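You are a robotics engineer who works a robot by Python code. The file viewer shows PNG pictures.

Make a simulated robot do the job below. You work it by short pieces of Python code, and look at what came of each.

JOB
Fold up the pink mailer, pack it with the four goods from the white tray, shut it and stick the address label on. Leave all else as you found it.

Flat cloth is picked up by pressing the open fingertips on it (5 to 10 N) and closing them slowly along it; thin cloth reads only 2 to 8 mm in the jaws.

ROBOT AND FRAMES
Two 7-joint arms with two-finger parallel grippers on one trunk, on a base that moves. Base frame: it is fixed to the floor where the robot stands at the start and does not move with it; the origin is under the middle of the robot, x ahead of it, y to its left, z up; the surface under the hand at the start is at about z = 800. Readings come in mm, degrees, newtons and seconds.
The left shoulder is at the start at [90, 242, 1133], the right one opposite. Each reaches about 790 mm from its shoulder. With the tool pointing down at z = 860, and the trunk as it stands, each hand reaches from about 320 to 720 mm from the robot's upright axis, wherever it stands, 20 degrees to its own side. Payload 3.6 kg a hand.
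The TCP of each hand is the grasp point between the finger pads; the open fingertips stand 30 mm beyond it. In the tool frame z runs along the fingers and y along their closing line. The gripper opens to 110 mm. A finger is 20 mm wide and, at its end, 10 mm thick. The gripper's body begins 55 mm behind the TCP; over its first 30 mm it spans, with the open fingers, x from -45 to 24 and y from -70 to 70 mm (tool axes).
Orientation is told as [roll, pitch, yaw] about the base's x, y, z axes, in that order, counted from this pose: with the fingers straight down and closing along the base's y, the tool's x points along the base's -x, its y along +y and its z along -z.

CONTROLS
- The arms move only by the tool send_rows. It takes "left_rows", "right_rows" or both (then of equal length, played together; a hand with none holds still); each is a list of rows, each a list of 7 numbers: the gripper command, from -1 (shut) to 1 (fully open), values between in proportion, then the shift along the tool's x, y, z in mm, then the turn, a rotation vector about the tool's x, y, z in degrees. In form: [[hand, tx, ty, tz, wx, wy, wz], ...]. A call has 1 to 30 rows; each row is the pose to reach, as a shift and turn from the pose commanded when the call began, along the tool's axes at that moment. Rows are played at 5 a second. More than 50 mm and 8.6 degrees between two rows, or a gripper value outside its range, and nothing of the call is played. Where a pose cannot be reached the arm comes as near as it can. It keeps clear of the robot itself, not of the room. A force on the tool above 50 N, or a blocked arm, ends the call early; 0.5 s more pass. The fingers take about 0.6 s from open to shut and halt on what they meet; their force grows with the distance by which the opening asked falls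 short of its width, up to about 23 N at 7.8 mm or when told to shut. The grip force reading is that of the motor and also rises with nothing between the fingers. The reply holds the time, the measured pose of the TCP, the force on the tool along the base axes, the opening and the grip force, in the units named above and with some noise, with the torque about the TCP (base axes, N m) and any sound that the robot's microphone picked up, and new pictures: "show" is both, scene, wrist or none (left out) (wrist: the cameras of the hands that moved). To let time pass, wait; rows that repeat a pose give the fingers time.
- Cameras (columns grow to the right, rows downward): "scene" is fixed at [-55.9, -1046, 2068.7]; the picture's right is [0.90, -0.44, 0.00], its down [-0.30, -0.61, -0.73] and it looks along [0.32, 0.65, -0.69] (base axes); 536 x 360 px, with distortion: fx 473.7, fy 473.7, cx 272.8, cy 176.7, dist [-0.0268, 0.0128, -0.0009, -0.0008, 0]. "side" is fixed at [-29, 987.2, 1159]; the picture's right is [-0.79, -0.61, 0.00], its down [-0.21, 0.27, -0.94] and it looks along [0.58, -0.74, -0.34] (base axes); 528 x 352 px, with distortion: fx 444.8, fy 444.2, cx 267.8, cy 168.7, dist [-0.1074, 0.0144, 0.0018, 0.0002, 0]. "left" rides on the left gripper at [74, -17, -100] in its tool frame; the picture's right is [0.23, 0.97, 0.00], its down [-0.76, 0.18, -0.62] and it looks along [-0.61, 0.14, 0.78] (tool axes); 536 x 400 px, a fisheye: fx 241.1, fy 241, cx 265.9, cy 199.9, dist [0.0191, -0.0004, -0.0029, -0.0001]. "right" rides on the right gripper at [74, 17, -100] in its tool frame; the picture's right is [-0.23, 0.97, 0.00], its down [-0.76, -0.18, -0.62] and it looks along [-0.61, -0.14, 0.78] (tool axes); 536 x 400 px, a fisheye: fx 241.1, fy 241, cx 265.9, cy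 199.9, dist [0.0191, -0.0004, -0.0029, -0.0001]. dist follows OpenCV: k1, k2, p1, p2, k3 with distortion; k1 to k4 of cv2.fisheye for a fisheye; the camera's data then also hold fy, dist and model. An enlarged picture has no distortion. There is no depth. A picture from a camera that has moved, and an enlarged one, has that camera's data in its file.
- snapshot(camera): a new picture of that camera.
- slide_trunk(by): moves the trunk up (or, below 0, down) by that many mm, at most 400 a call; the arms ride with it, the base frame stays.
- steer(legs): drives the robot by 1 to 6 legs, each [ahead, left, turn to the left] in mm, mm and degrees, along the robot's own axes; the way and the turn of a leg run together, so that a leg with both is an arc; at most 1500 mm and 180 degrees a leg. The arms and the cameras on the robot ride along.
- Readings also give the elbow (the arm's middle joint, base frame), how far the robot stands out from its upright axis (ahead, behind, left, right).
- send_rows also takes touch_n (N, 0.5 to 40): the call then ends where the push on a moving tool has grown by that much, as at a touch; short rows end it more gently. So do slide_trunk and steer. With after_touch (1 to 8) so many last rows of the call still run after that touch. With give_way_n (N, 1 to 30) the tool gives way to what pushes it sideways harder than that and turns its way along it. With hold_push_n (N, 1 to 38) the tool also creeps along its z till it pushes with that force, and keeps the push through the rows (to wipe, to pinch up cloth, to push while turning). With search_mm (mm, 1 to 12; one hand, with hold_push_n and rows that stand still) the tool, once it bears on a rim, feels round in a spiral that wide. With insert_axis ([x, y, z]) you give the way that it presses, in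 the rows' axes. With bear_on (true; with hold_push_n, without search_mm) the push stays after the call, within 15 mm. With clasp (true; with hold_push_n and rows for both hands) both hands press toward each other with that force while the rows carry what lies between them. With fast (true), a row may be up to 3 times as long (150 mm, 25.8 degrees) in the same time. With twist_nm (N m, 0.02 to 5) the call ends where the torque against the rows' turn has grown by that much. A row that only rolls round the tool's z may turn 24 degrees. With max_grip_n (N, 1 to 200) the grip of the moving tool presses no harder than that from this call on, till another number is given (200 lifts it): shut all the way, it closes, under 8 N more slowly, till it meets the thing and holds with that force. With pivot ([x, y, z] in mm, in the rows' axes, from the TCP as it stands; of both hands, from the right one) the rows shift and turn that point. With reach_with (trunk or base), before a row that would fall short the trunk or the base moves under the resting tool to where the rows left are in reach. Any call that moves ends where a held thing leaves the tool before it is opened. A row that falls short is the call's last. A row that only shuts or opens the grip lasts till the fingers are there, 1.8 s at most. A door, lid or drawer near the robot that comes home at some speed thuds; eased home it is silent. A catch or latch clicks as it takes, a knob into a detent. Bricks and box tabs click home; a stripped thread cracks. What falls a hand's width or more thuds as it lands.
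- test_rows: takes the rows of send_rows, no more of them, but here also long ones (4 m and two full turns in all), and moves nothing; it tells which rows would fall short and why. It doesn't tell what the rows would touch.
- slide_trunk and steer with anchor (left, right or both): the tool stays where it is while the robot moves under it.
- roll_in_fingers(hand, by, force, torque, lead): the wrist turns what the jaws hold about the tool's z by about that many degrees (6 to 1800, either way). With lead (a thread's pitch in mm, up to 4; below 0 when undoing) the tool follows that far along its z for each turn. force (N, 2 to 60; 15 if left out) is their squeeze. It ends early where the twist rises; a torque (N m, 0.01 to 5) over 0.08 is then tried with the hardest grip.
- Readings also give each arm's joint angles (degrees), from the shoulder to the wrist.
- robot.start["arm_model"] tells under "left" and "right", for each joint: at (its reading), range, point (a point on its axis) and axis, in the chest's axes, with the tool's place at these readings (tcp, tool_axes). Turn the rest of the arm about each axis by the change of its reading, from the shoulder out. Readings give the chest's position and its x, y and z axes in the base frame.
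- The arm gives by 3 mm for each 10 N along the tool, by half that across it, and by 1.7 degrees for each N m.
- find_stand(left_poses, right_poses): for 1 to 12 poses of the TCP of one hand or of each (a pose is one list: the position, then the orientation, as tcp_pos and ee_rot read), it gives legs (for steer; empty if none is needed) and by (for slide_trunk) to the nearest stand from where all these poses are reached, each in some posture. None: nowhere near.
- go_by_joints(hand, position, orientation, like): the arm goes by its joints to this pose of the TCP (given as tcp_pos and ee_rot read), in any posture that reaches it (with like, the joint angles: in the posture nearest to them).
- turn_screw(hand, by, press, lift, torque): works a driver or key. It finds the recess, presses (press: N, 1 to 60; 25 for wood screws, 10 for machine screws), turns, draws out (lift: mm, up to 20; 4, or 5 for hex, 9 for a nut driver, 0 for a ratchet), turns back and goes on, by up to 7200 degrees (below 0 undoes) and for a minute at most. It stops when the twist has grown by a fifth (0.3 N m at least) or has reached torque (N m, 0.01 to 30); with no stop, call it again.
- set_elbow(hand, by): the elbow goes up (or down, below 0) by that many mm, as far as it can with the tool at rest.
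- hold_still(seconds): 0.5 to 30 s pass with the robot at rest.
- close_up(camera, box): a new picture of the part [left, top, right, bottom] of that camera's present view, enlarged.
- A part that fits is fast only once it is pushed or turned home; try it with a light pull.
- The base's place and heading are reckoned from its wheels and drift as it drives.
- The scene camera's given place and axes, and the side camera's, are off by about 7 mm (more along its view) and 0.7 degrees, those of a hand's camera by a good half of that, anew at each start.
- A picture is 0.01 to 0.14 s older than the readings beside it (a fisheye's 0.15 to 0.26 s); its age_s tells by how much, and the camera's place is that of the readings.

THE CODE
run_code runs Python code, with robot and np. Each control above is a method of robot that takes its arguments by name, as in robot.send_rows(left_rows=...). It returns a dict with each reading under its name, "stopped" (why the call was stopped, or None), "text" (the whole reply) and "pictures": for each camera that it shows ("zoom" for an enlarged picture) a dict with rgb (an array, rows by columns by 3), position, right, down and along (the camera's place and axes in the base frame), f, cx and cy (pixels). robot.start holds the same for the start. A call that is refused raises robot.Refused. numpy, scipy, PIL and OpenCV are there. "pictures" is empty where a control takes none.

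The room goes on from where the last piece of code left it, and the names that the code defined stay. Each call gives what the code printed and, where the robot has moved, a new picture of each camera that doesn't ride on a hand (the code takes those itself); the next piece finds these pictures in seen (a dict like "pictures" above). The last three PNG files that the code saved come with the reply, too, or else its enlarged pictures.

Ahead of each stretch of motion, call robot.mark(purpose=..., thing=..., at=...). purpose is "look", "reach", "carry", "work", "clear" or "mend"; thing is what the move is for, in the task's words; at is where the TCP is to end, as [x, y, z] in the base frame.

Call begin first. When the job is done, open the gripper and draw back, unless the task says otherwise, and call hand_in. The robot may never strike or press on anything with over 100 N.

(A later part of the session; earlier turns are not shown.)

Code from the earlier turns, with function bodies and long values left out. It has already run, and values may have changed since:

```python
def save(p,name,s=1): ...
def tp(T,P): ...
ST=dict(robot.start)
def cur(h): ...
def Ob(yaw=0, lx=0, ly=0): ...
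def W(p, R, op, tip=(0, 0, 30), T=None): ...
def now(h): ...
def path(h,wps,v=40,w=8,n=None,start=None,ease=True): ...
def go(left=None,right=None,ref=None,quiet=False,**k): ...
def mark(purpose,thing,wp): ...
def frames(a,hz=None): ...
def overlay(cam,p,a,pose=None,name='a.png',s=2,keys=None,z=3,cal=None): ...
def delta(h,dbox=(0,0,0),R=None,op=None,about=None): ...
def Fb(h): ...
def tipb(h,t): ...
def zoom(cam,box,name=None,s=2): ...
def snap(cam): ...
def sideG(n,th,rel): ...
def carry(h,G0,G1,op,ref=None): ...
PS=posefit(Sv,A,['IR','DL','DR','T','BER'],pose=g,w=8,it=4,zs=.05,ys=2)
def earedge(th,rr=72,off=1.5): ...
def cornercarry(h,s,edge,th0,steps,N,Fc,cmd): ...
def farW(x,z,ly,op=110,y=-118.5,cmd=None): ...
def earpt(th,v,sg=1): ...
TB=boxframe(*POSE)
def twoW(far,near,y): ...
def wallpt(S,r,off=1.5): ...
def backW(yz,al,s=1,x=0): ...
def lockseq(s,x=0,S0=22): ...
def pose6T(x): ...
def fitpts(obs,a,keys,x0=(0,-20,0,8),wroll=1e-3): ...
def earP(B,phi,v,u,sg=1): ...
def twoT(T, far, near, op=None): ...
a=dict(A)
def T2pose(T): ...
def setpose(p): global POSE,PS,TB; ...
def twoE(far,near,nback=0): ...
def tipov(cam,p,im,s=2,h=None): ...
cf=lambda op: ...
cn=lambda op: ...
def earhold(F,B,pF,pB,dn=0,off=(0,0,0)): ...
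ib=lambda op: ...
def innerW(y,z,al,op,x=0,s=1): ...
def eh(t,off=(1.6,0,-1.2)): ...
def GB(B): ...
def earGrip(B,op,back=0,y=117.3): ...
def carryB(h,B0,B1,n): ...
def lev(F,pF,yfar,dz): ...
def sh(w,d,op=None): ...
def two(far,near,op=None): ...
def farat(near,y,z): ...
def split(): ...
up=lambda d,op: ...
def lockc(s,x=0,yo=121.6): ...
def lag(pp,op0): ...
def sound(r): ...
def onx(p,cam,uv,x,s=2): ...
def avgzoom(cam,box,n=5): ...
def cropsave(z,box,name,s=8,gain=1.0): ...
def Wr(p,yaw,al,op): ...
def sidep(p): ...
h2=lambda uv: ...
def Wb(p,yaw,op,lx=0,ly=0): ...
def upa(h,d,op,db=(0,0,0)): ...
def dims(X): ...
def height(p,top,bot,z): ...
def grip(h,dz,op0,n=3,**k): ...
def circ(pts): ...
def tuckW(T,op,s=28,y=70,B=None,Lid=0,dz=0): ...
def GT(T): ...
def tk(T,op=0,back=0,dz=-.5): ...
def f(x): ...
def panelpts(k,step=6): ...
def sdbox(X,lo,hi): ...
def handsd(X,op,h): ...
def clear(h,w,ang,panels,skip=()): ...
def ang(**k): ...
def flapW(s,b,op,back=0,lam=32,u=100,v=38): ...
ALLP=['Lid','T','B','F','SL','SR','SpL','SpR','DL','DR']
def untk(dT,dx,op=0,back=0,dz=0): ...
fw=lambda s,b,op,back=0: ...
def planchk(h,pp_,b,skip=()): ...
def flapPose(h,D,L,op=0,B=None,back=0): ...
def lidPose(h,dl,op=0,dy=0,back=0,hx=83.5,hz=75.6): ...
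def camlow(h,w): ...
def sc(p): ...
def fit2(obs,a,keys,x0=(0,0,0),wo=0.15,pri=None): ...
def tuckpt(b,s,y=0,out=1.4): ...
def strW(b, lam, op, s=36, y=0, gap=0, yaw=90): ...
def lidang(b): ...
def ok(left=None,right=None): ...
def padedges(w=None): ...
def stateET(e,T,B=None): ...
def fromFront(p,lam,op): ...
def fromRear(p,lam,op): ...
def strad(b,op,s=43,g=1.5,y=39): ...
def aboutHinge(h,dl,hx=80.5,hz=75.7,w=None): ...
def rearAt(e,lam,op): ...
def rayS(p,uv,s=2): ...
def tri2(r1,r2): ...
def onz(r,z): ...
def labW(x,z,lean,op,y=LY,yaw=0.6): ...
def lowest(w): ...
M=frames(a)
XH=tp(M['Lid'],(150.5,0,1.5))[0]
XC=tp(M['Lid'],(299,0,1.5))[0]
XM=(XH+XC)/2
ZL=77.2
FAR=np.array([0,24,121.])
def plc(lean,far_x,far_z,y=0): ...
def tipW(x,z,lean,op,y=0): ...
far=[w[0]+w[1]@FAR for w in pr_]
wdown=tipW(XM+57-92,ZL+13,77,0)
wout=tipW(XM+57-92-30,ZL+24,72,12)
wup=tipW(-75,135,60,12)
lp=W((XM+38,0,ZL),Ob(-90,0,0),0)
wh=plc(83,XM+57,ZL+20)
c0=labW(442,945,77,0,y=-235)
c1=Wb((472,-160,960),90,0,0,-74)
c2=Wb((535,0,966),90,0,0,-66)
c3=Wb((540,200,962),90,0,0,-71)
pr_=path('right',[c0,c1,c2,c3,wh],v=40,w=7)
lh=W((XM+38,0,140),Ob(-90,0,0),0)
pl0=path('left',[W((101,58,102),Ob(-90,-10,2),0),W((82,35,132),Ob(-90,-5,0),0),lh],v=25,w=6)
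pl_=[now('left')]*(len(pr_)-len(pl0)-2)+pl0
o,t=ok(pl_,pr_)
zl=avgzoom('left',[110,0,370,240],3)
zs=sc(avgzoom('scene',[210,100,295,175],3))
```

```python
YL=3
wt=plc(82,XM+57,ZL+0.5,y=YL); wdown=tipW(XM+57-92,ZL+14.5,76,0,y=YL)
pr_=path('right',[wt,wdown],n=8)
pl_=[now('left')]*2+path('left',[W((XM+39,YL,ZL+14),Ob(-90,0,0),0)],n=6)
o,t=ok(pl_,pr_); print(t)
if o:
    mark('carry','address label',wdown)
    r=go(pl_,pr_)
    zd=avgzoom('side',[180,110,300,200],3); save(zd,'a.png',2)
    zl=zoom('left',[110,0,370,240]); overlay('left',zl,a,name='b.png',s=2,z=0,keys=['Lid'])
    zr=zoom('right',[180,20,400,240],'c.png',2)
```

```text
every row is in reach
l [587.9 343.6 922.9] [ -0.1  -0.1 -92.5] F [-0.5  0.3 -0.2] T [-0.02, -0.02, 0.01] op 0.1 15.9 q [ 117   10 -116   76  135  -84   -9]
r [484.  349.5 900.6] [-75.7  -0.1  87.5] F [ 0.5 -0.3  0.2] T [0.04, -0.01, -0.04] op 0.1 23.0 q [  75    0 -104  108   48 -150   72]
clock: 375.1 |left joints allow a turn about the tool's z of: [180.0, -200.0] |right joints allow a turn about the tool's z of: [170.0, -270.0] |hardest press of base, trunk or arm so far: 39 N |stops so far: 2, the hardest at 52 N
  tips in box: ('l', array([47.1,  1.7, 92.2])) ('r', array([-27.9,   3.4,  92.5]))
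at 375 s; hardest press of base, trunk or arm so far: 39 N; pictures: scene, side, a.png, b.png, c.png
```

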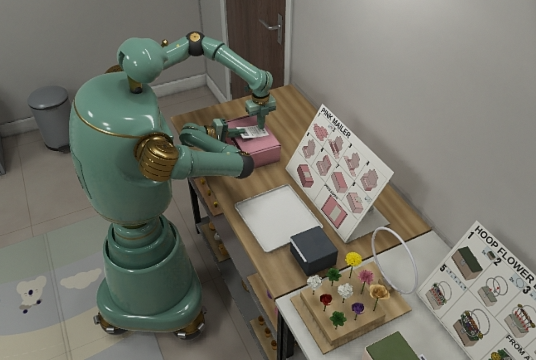

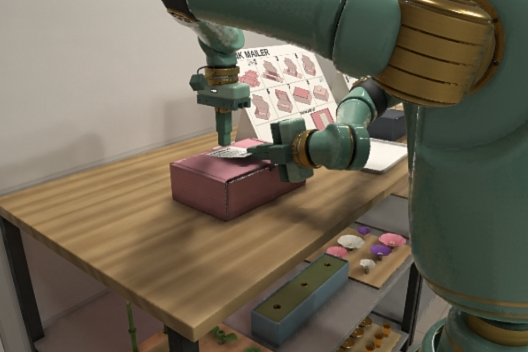

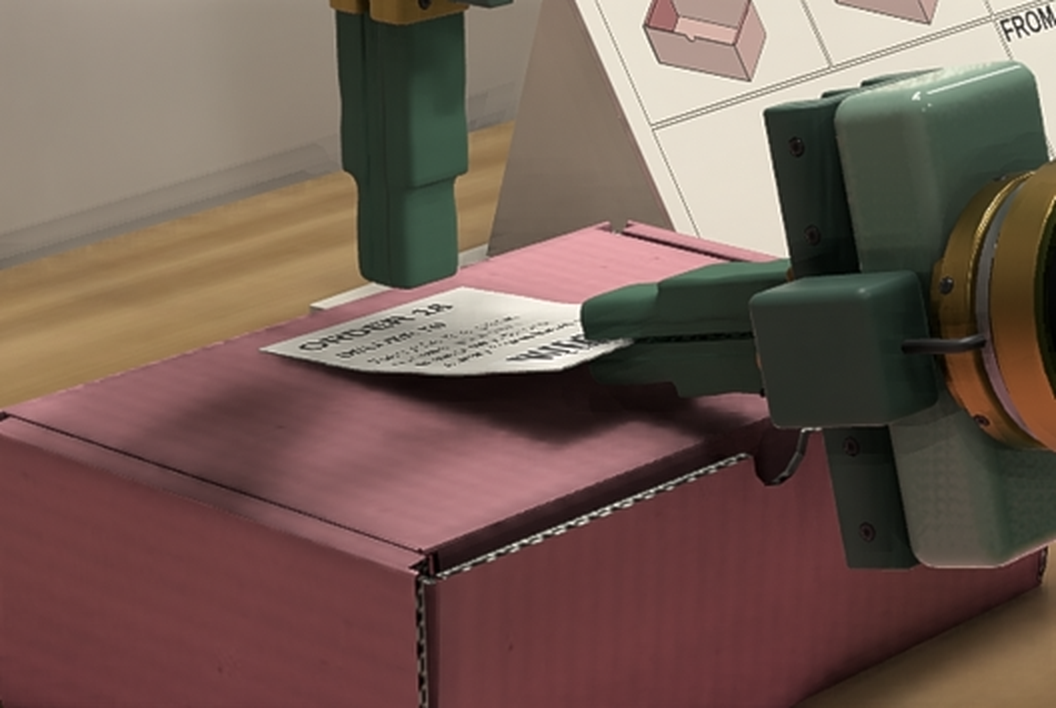

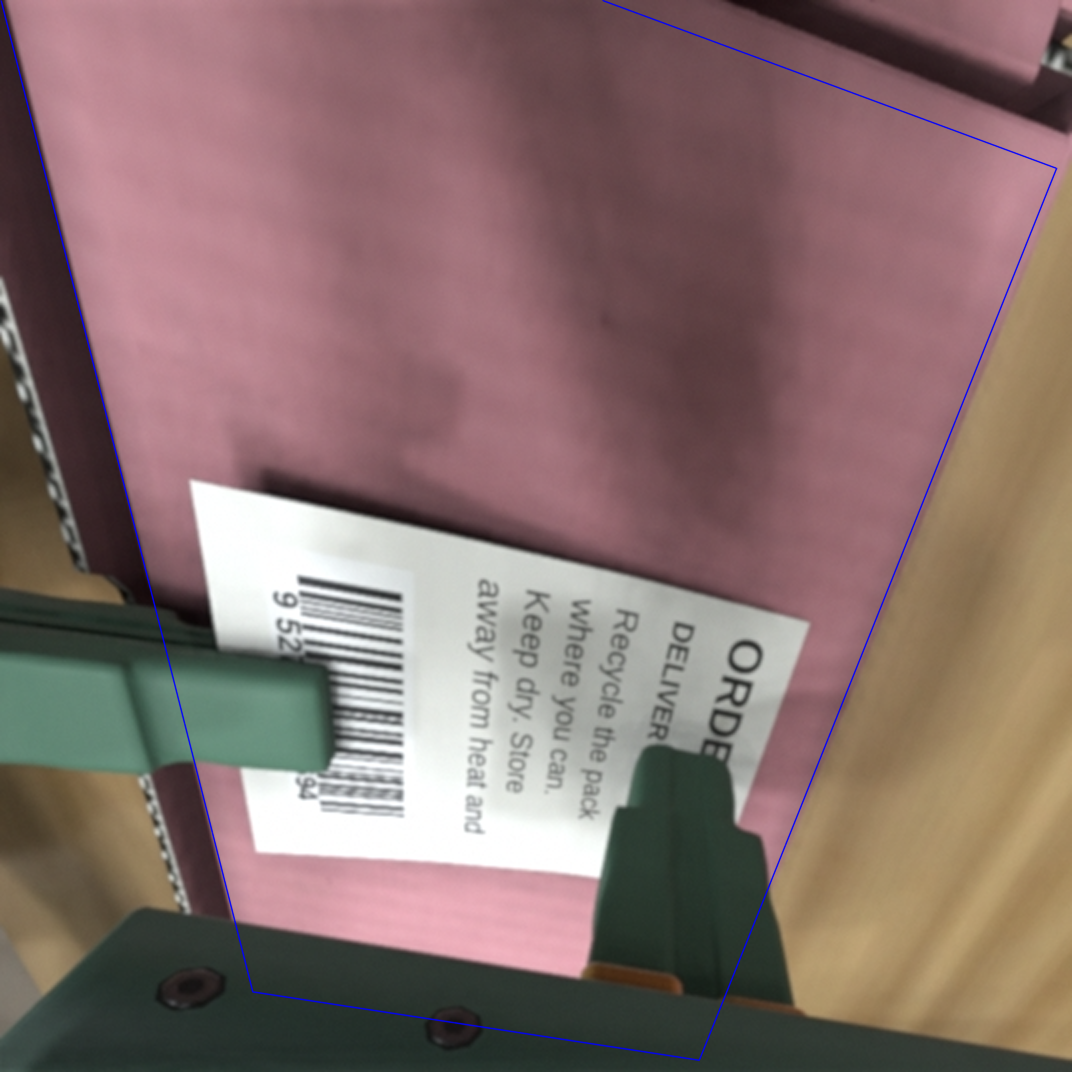

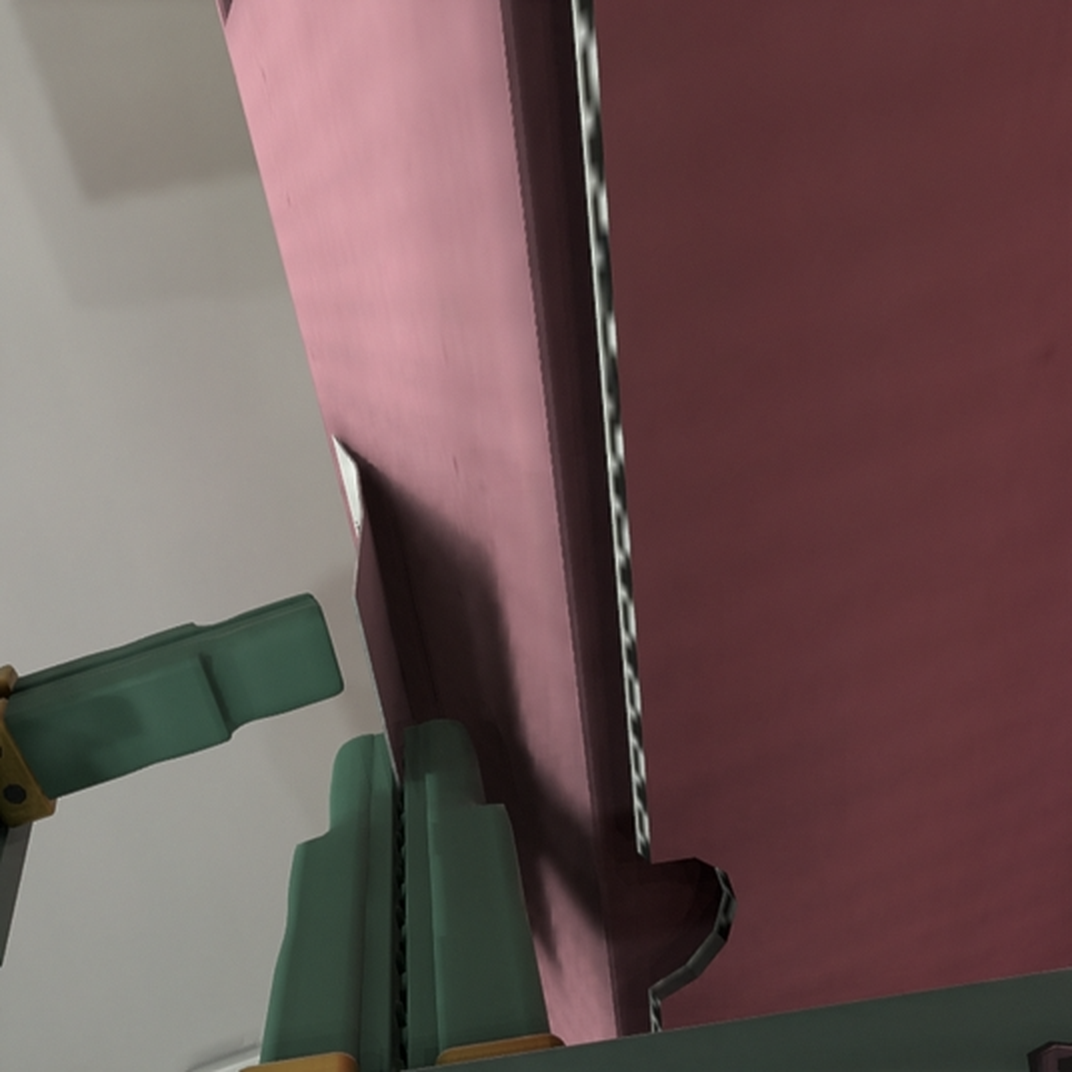

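```python
wp=W((XM+39,YL,ZL),Ob(-90,0,0),0)
mark('work','address label',wp)
q=[delta('left',(-1,0.5,0)),delta('left',(-2,1,0))]+[delta('left',(-2,1,0))]*8
r=go(left=q,hold_push_n=7,bear_on=True); print(r['text'][-400:]); print(Fb('left'),Fb('right'))
zd=avgzoom('side',[180,110,300,200],3); save(zd,'a.png',2)
zr=zoom('right',[180,20,400,240],'c.png',2)
```

```text
l [585.2 345.2 907.6] [  0.1  -0.1 -92.3] F [ 1.  -0.7  7.3] T [0.01, -0.06, -0.01] op 0.1 16.1 q [ 116   11 -117   77  133  -83   -9]
r [484.2 349.  900.2] [-75.7  -0.1  87.5] F [ 0.9 -0.7  0.7] T [0.01, -0.01, 0.0] op 0.1 23.7 q [  75    0 -104  108   48 -150   72]
clock: 377.2 |left joints allow a turn about the tool's z of: [180.0, -200.0] |hardest press of base, trunk or arm so far: 39 N |stops so far: 2, the hardest at 52 N
  tips in box: ('l', array([44.4,  3.2, 76.9])) ('r', array([-27.7,   2.9,  92.1]))
ft joints allow a turn about the tool's z of: [180.0, -200.0]
trunk travel left (down, up): [-248.0, 515.0]
robot x, y, heading: [-1.4, 294.3, 0.0]
stands out: [641.0, 270.0, 348.0, 300.0]
chest position: [97.0, 296.4, 1134.9]
chest axes: [[0.9758, -0.0023, -0.2188], [0.0024, 1.0, 0.0], [0.2188, -0.0005, 0.9758]]
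hardest press of base, trunk or arm so far: 39 N
stops so far: 2, the hardest at 52 N
[ 1.  -0.7  7.3] [ 0.9 -0.7  0.7]
at 377 s; hardest press of base, trunk or arm so far: 39 N; pictures: scene, side, a.png, c.png
```

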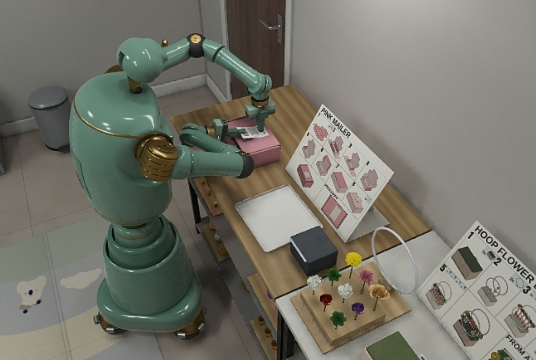

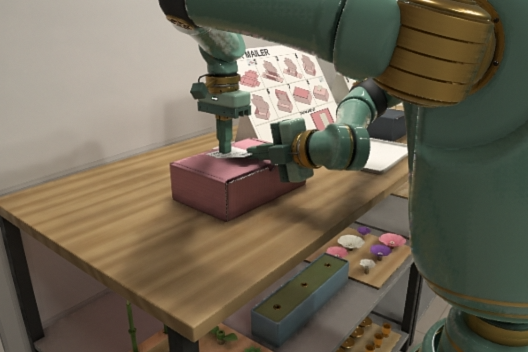

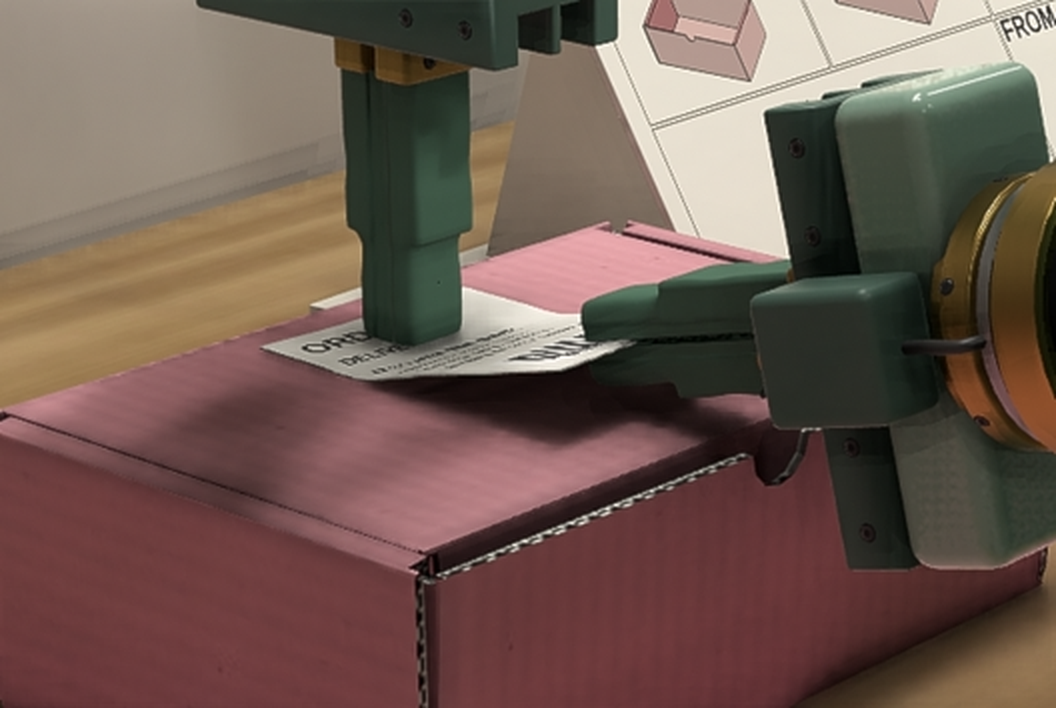

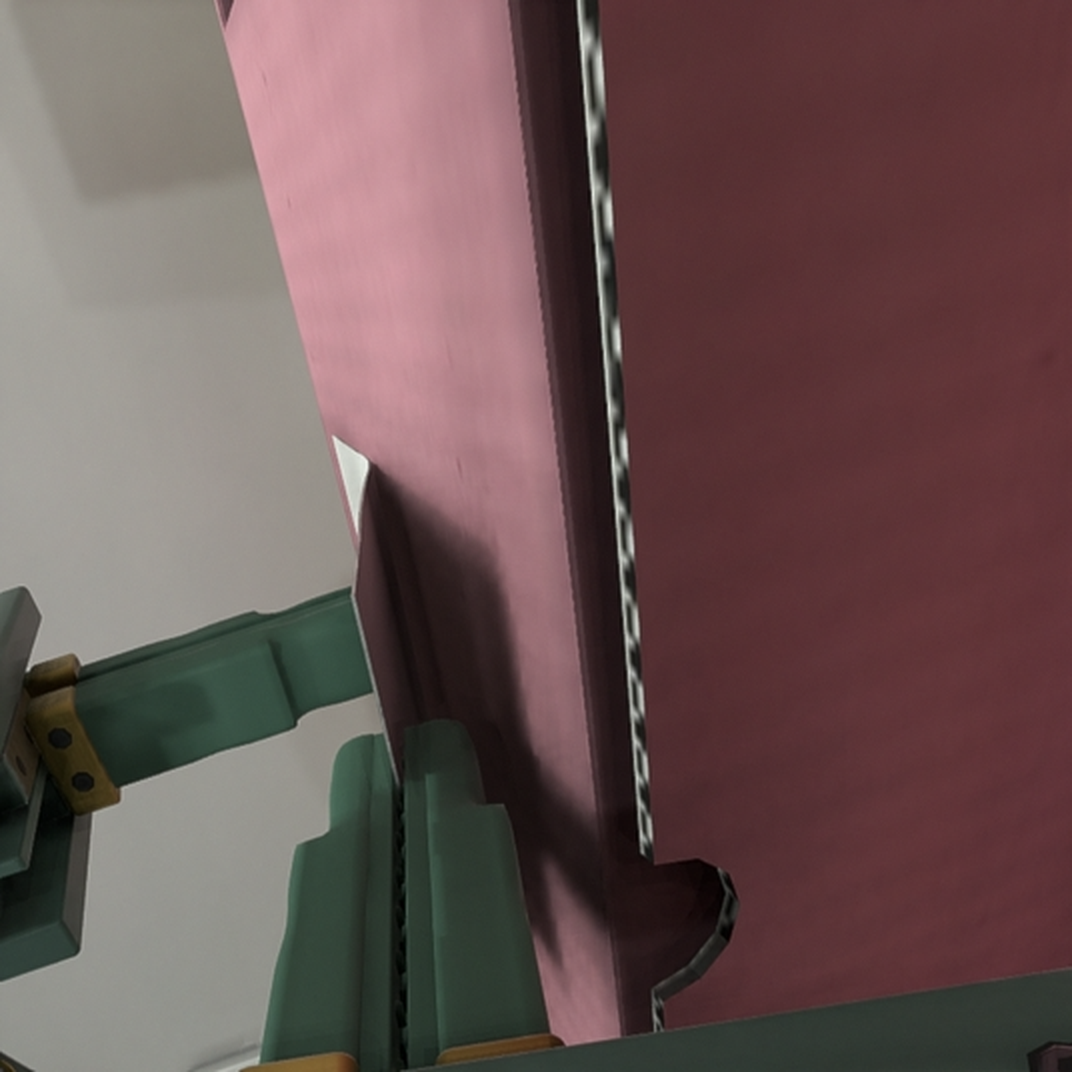

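```python
t0=tipb('right',(0,0,30)); P,R=cur('right')
o1=(P+[0,0,2.5],R,10.); o2=(P+[0,0,3]-R[:,2]*14,R,10.); o3=W(t0+[-30,0,12],Ob(90,0,-73),10)
for x4,l4 in((-60,60),(-55,55),(-50,55)):
    o4=W((x4,-55,128),Ob(90,0,-l4),24); o5=Wb((510,170,975),85,80,0,-35); o6=Wb((500,40,1010),80,110,0,-20)
    q=[o1,o1,o2,o3]+path('right',[o4,o5,o6],start=o3,v=38,w=7)
    o,t=ok(right=q); print(x4,l4,len(q),t[:160],planchk('right',q,a)[2])
    if o: break
```

```text
-60 60 15 right hand would fall short: row 5, 6, 7, 8, 9, 10, 11, 12, 13, 14, 15 (row 5: the arm would meet the robot's body; short by 17.0 mm and 4.0 degrees; another po [1.0, 1.0, 4.8, 11.5, 17.4, 27.0, 35.3, 41.5, 50.5, 66.5, 91.3, 120.2, 151.2, 183.5, 199.9]
-55 55 15 right hand would fall short: row 5, 6, 7, 8, 9 (row 5: the arm would meet the robot's body; short by 12.0 mm and 4.0 degrees; another posture of the arm reaches [1.0, 1.0, 4.8, 11.5, 16.3, 24.1, 32.3, 40.0, 47.4, 60.6, 84.8, 115.0, 147.9, 182.3, 199.9]
-50 55 15 right hand would fall short: row 5, 10, 11, 12, 13, 14, 15 (row 5: the arm would meet the robot's body; short by 12.0 mm and 4.0 degrees; another posture of the [1.0, 1.0, 4.8, 11.5, 16.1, 24.1, 32.2, 39.9, 47.4, 60.7, 85.2, 115.2, 148.1, 182.4, 199.9]
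at 377 s; hardest press of base, trunk or arm so far: 39 N; pictures: scene, side
```

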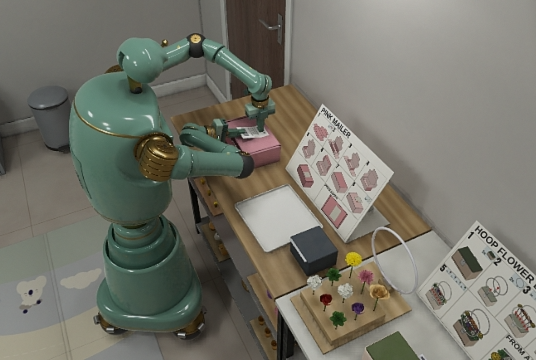

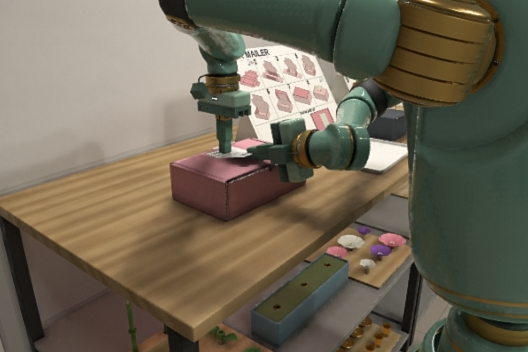

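```python
done=False
for o3p,o3l in(((-27,0,11),72),((-26,0,11),69)):
  for p4,l4 in(((-42,-10,120),62),((-38,-15,122),58),((-35,-20,125),55)):
    for x5,l5 in((535,30),(550,25)):
        o3=W(t0+o3p,Ob(90,0,-o3l),10); o4=W(p4,Ob(90,0,-l4),16); o5=Wb((x5,200,965),85,70,0,-l5); o6=Wb((520,70,1000),80,110,0,-10)
        q=[o1,o1,o2,o3]+path('right',[o4,o5,o6],start=o3,v=36,w=7)
        o,t=ok(right=q); print(o3p,p4,x5,len(q),t[:140])
        if o: done=True; break
    if done: break
  if done: break
print(planchk('right',q,a)[2]); print([np.round(tp(np.linalg.inv(TB),w[0]+w[1]@[0,0,30])).tolist() for w in q[:8]])
```

```text
(-27, 0, 11) (-42, -10, 120) 535 15 every row is in reach
[1.0, 1.0, 4.8, 10.7, 17.3, 27.7, 32.9, 39.5, 46.8, 56.6, 71.8, 96.4, 126.3, 158.6, 175.3]
[[-28.0, 3.0, 95.0], [-28.0, 3.0, 95.0], [-41.0, 3.0, 99.0], [-55.0, 3.0, 103.0], [-50.0, -2.0, 109.0], [-42.0, -11.0, 120.0], [-32.0, -40.0, 129.0], [-23.0, -68.0, 138.0]]
at 377 s; hardest press of base, trunk or arm so far: 39 N; pictures: scene, side
```

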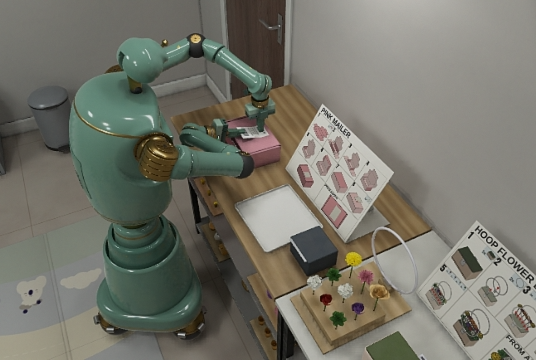

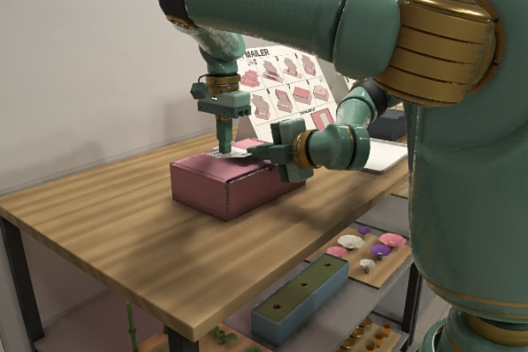

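```python
mark('clear','address label',o3)
r=go(right=q[:4]); print(Fb('left'),Fb('right'))
zd=avgzoom('side',[180,110,300,200],3); save(zd,'a.png',2)
zr=zoom('right',[180,20,400,240],'c.png',2)
```

```text
l [585.1 345.2 907.5] [  0.1  -0.1 -92.3] F [0.9 0.2 6.6] T [0.03, -0.05, -0.02] op 0.1 16.5 q [ 116   11 -117   77  133  -83   -9]
r [456.3 351.2 913. ] [-72.3  -0.1  88. ] F [0.1 0.1 0.2] T [0.02, -0.02, 0.01] op 10.1 0.0 q [  68    0  -98  113   51 -159   71]
clock: 379.2 |right joints allow a turn about the tool's z of: [170.0, -270.0] |hardest press of base, trunk or arm so far: 39 N |stops so far: 2, the hardest at 52 N
  tips in box: ('l', array([44.3,  3.2, 76.8])) ('r', array([-56.1,   4.2, 103.2]))
[0.9 0.2 6.6] [0.1 0.1 0.2]
at 379 s; hardest press of base, trunk or arm so far: 39 N; pictures: scene, side, a.png, c.png
```

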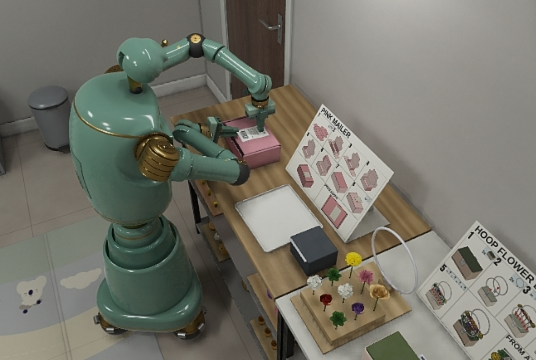

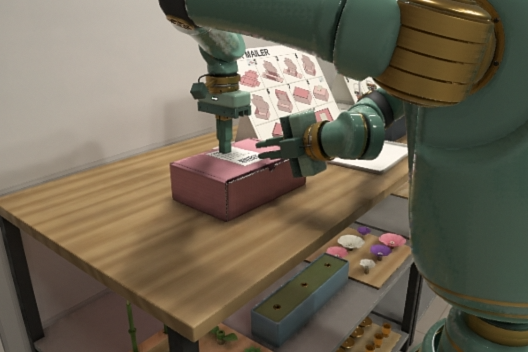

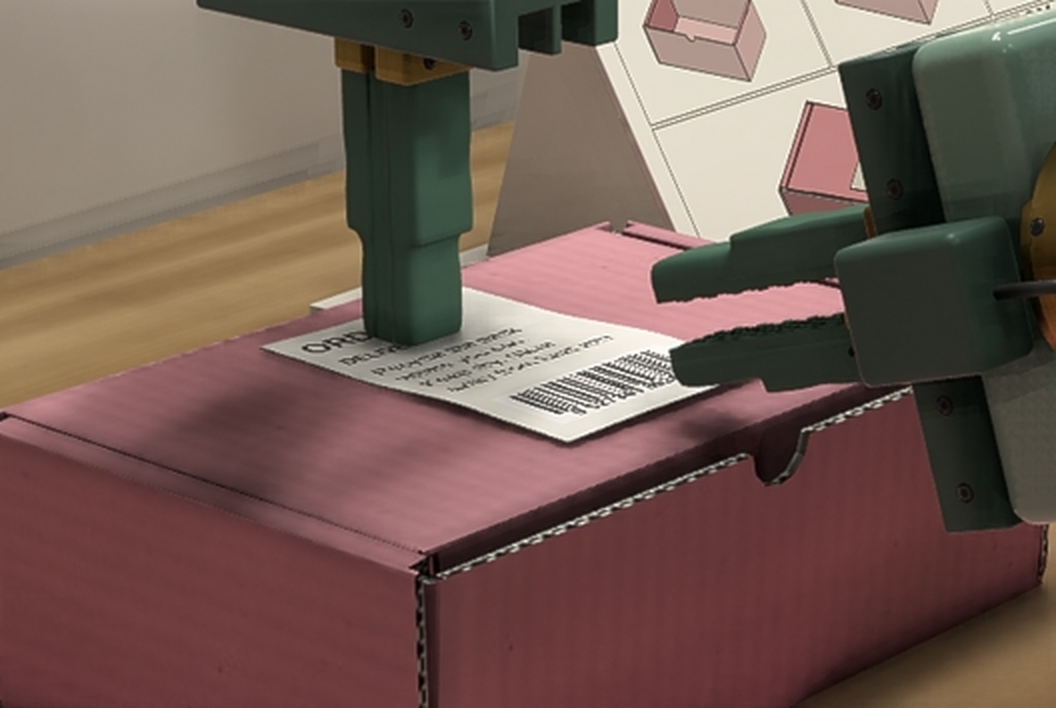

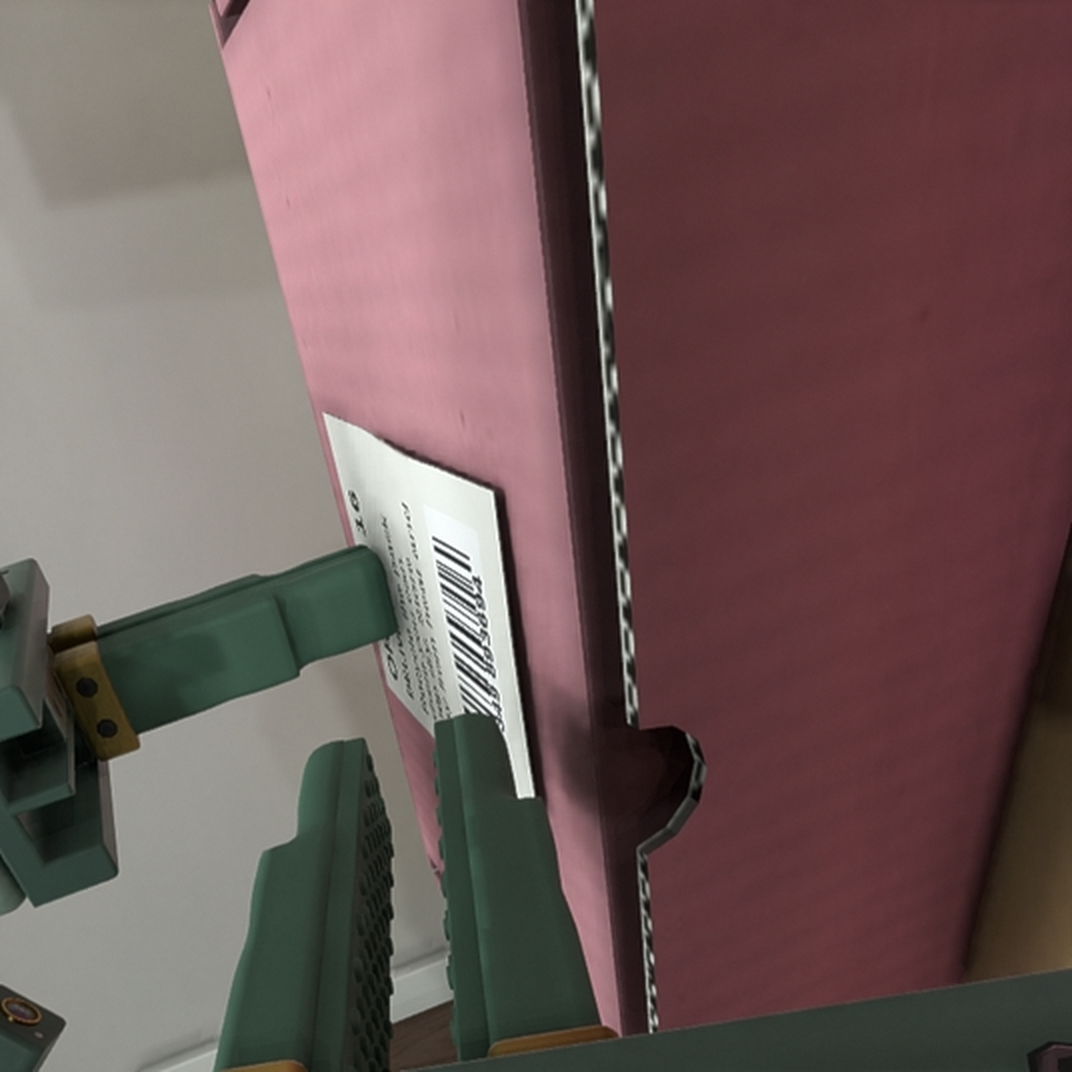

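```python
q=path('right',[o4,o5,o6],v=36,w=7)
o,t=ok(right=q); print(t)
assert o
mark('clear','pink mailer',o6)
r=go(right=q)
def dab(x,N,n=8):
    up=delta('left',(0,0,9)); t=tipb('left',(0,0,30))
    q=[up,W(((t[0]+x)/2,YL,ZL+13),Ob(-90,0,0),0),W((x,YL,ZL+10),Ob(-90,0,0),0),W((x,YL,ZL+6),Ob(-90,0,0),0)]
    mark('work','address label',W((x,YL,ZL),Ob(-90,0,0),0))
    go(left=q,quiet=True)
    r=go(left=[now('left')]*n,hold_push_n=N); print(Fb('left')); return r
r=dab(XM,7)
zd=avgzoom('side',[165,120,315,230],3); save(zd,'a.png',2)
zl=zoom('left',[110,0,370,240],'b.png',2)
```

```text
every row is in reach
l [585.1 345.2 907.5] [  0.1  -0.1 -92.2] F [ 1.2 -0.5  5.9] T [0.01, -0.09, 0.01] op 0.1 16.4 q [ 116   11 -117   77  133  -83   -9]
r [ 514.1   66.4 1029.4] [-9.7 -1.4 79.6] F [0.4 0.4 0.3] T [-0.01, 0.0, -0.02] op 110.0 0.0 q [  96   49  -64  114  135 -135   33]
clock: 382.5 |right joints allow a turn about the tool's z of: [160.0, -220.0] |hardest press of base, trunk or arm so far: 39 N |stops so far: 2, the hardest at 52 N
  tips in box: ('l', array([44.3,  3.2, 76.8])) ('r', array([ -10.3, -278.2,  199.1]))
l [546.7 345.  905.6] [ -0.2   0.  -92.5] F [0.4 1.5 7. ] T [0.06, -0.01, -0.03] op 0.1 16.5 q [ 118   14 -117   88  130  -80   -2]
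r [ 514.1   66.3 1029.9] [-9.8 -1.4 79.6] F [ 1.1 -0.2 -0.5] T [0.01, 0.0, 0.02] op 110.0 0.1 q [  96   49  -64  114  135 -135   33]
clock: 385.4 |left joints allow a turn about the tool's z of: [190.0, -200.0] |hardest press of base, trunk or arm so far: 39 N |stops so far: 2, the hardest at 52 N
  tips in box: ('l', array([ 5.8,  1.5, 74.9])) ('r', array([ -10.2, -278.3,  199.6]))
[0.3 1.5 7. ]
at 385 s; hardest press of base, trunk or arm so far: 39 N; pictures: scene, side, a.png, b.png
```

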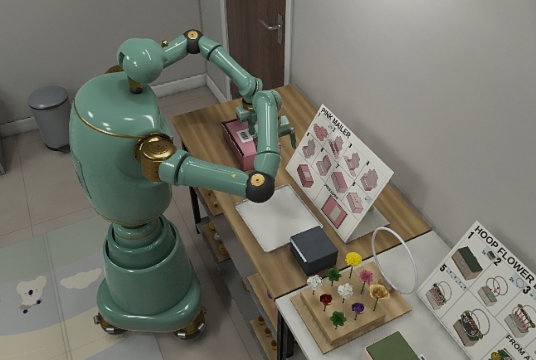

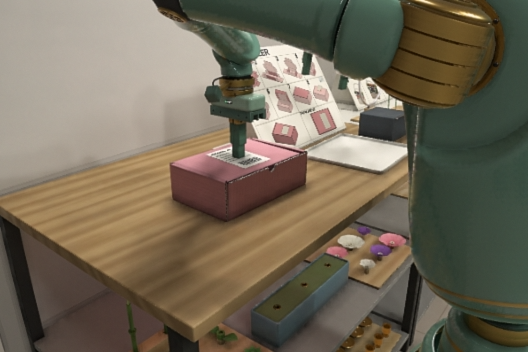

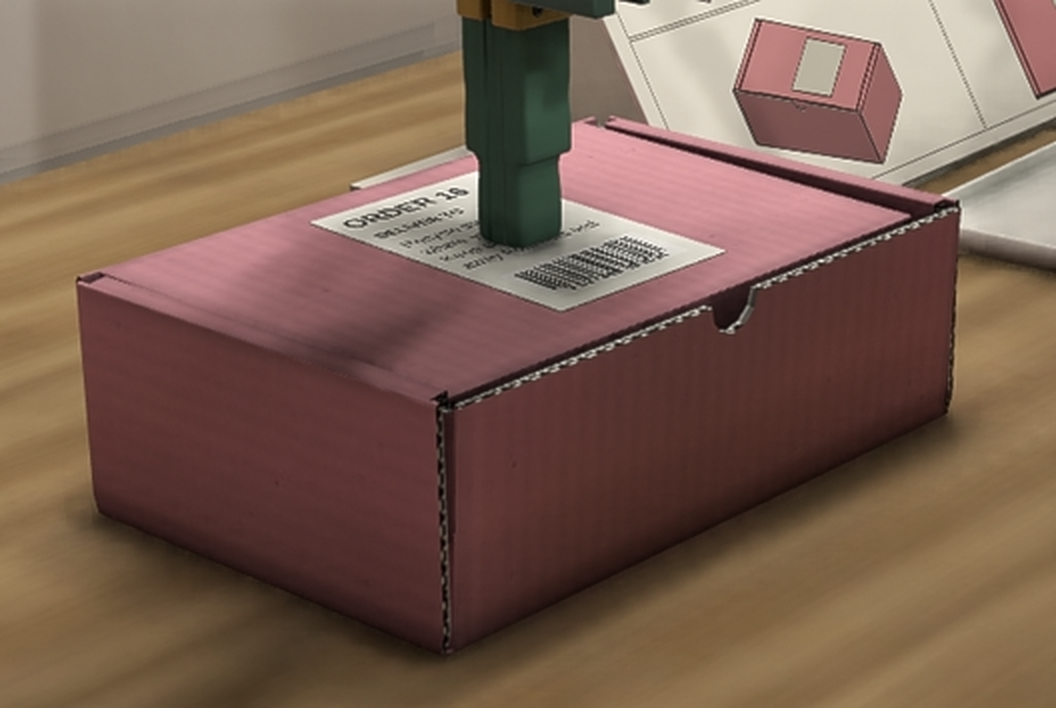

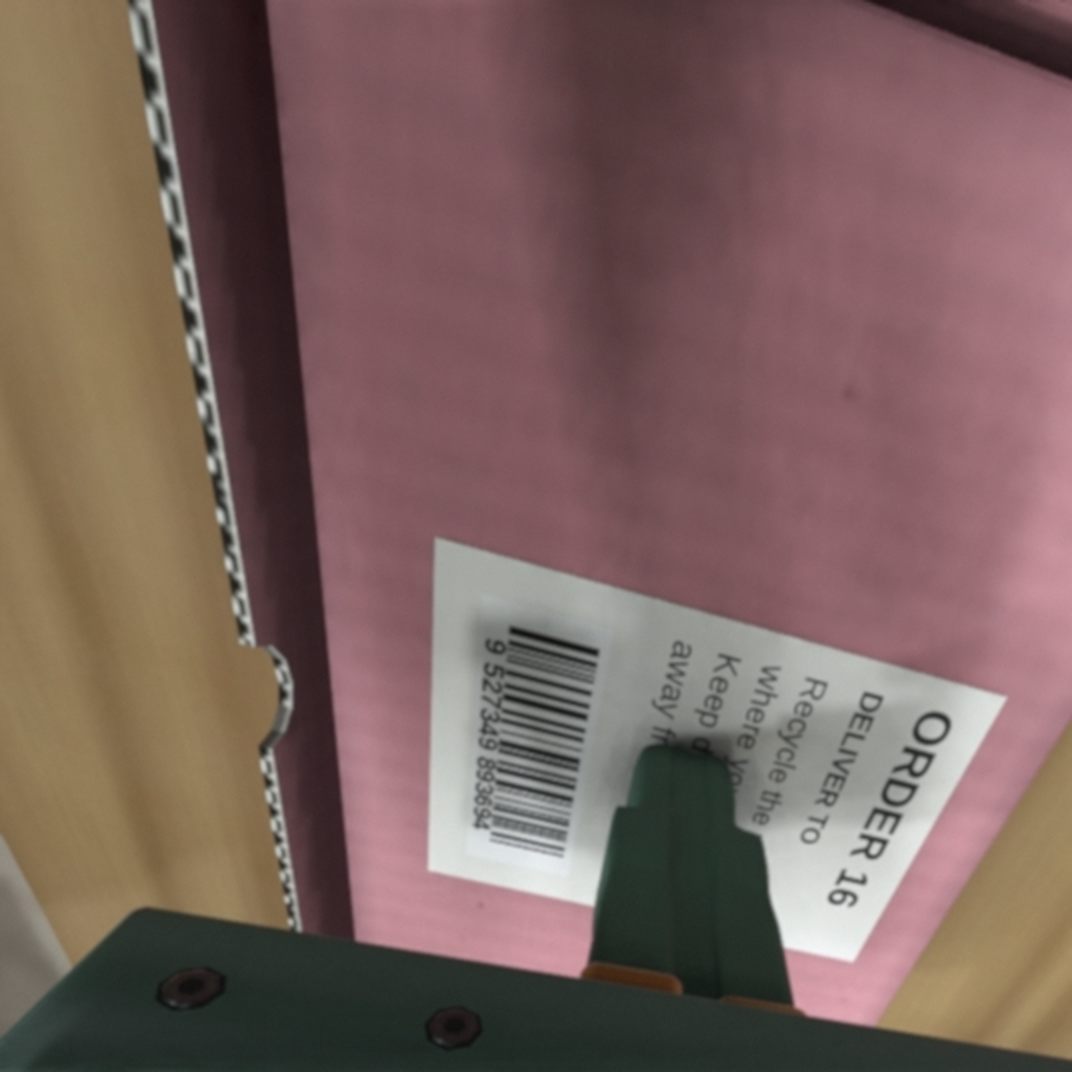

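```python
ZL=74.5
r=dab(XM-38,7)
zd=avgzoom('side',[165,120,315,230],3); save(zd,'a.png',2)
zl=zoom('left',[110,0,400,270],'b.png',2)
```

```text
l [509.5 348.9 906.2] [  0.1  -0.1 -92. ] F [0.4 0.8 6.9] T [0.07, 0.0, 0.0] op 0.1 16.8 q [ 120   16 -118   98  126  -77    5]
r [ 514.2   66.2 1029.9] [-9.7 -1.4 79.7] F [-0.3  0.4  0. ] T [-0.04, -0.03, -0.01] op 110.0 0.1 q [  96   49  -64  114  135 -135   33]
clock: 388.4 |left joints allow a turn about the tool's z of: [190.0, -190.0] |hardest press of base, trunk or arm so far: 39 N |stops so far: 2, the hardest at 52 N
  tips in box: ('l', array([-31.4,   3.8,  75.5])) ('r', array([ -10.1, -278.4,  199.6]))
[0.4 0.8 6.9]
at 388 s; hardest press of base, trunk or arm so far: 39 N; pictures: scene, side, a.png, b.png
```

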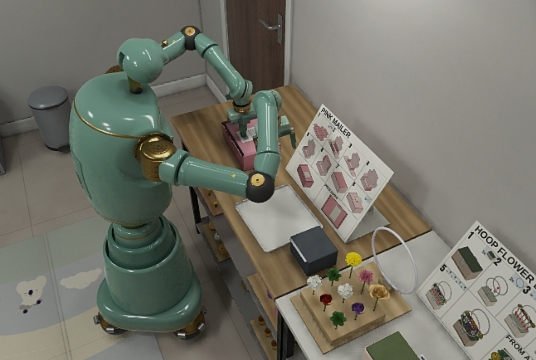

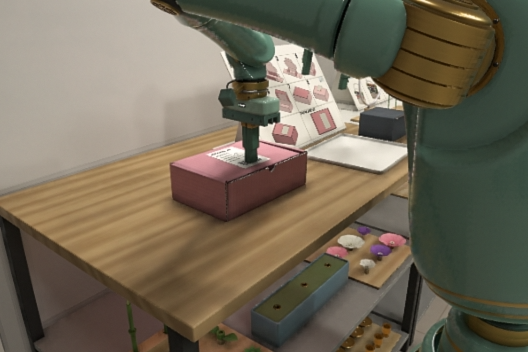

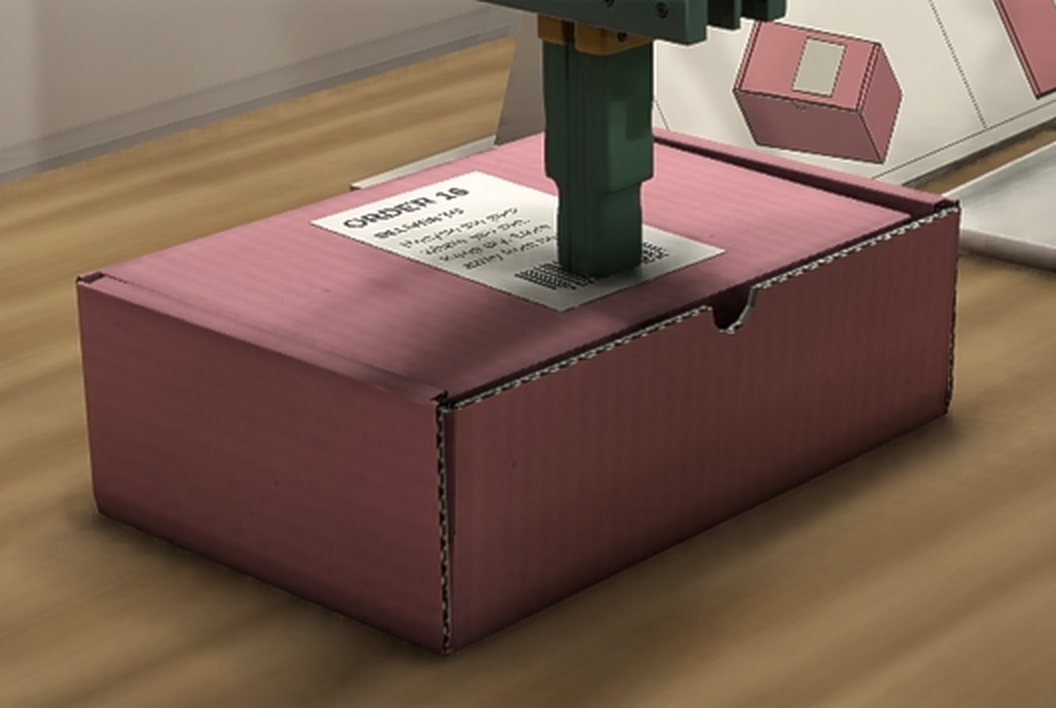

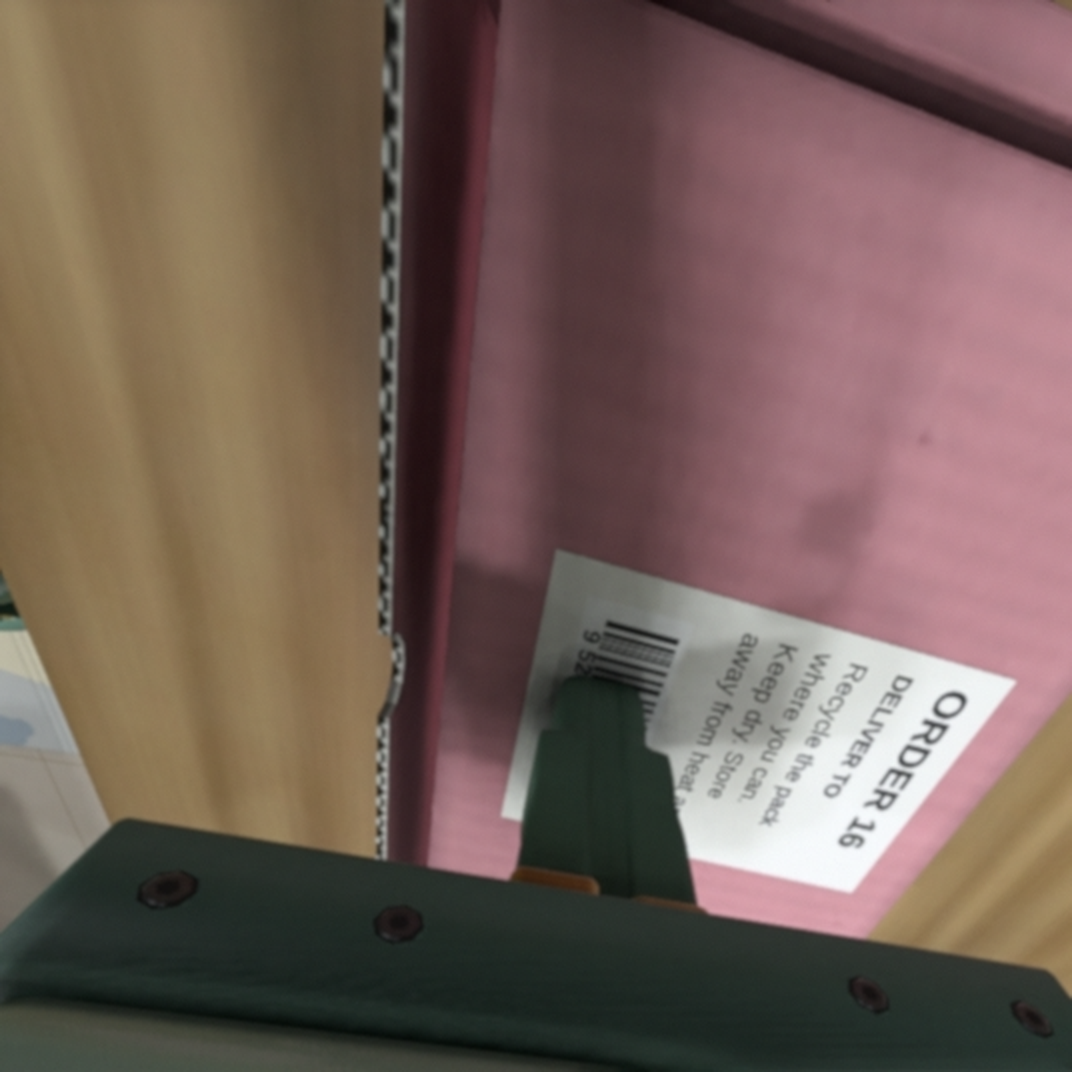

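```python
u1=delta('left',(0,2,30),op=0.); u2=Wb((500,430,985),-88,70,0,0); u3=Wb((500,500,1010),-85,110,0,0)
q=path('left',[u1,u2,u3],v=35,w=7)
o,t=ok(left=q); print(len(q),t); assert o
mark('clear','pink mailer',u3)
r=go(left=q)
zd=avgzoom('side',[165,120,315,230],4); save(zd,'a.png',2)
pl=snap('left'); save(pl,'b.png',2)
pr=snap('right'); save(pr,'c.png',2)
```

```text
8 every row is in reach
l [ 500.9  500.9 1034.8] [ -0.2   0.1 -85.3] F [-0.1 -0.2 -0.3] T [0.01, 0.0, 0.0] op 110.3 0.0 q [ 139   42 -119  109  143  -95    1]
r [ 514.5   66.1 1029.7] [-9.7 -1.3 79.6] F [ 0.4  0.5 -0.7] T [-0.01, 0.0, 0.0] op 110.0 0.1 q [  95   49  -64  114  135 -135   33]
clock: 390.5 |left joints allow a turn about the tool's z of: [220.0, -190.0] |hardest press of base, trunk or arm so far: 39 N |stops so far: 2, the hardest at 52 N
  tips in box: ('l', array([-46.3, 155.5, 204.1])) ('r', array([  -9.8, -278.5,  199.4]))
at 390 s; hardest press of base, trunk or arm so far: 39 N; pictures: scene, side, a.png, b.png, c.png
```

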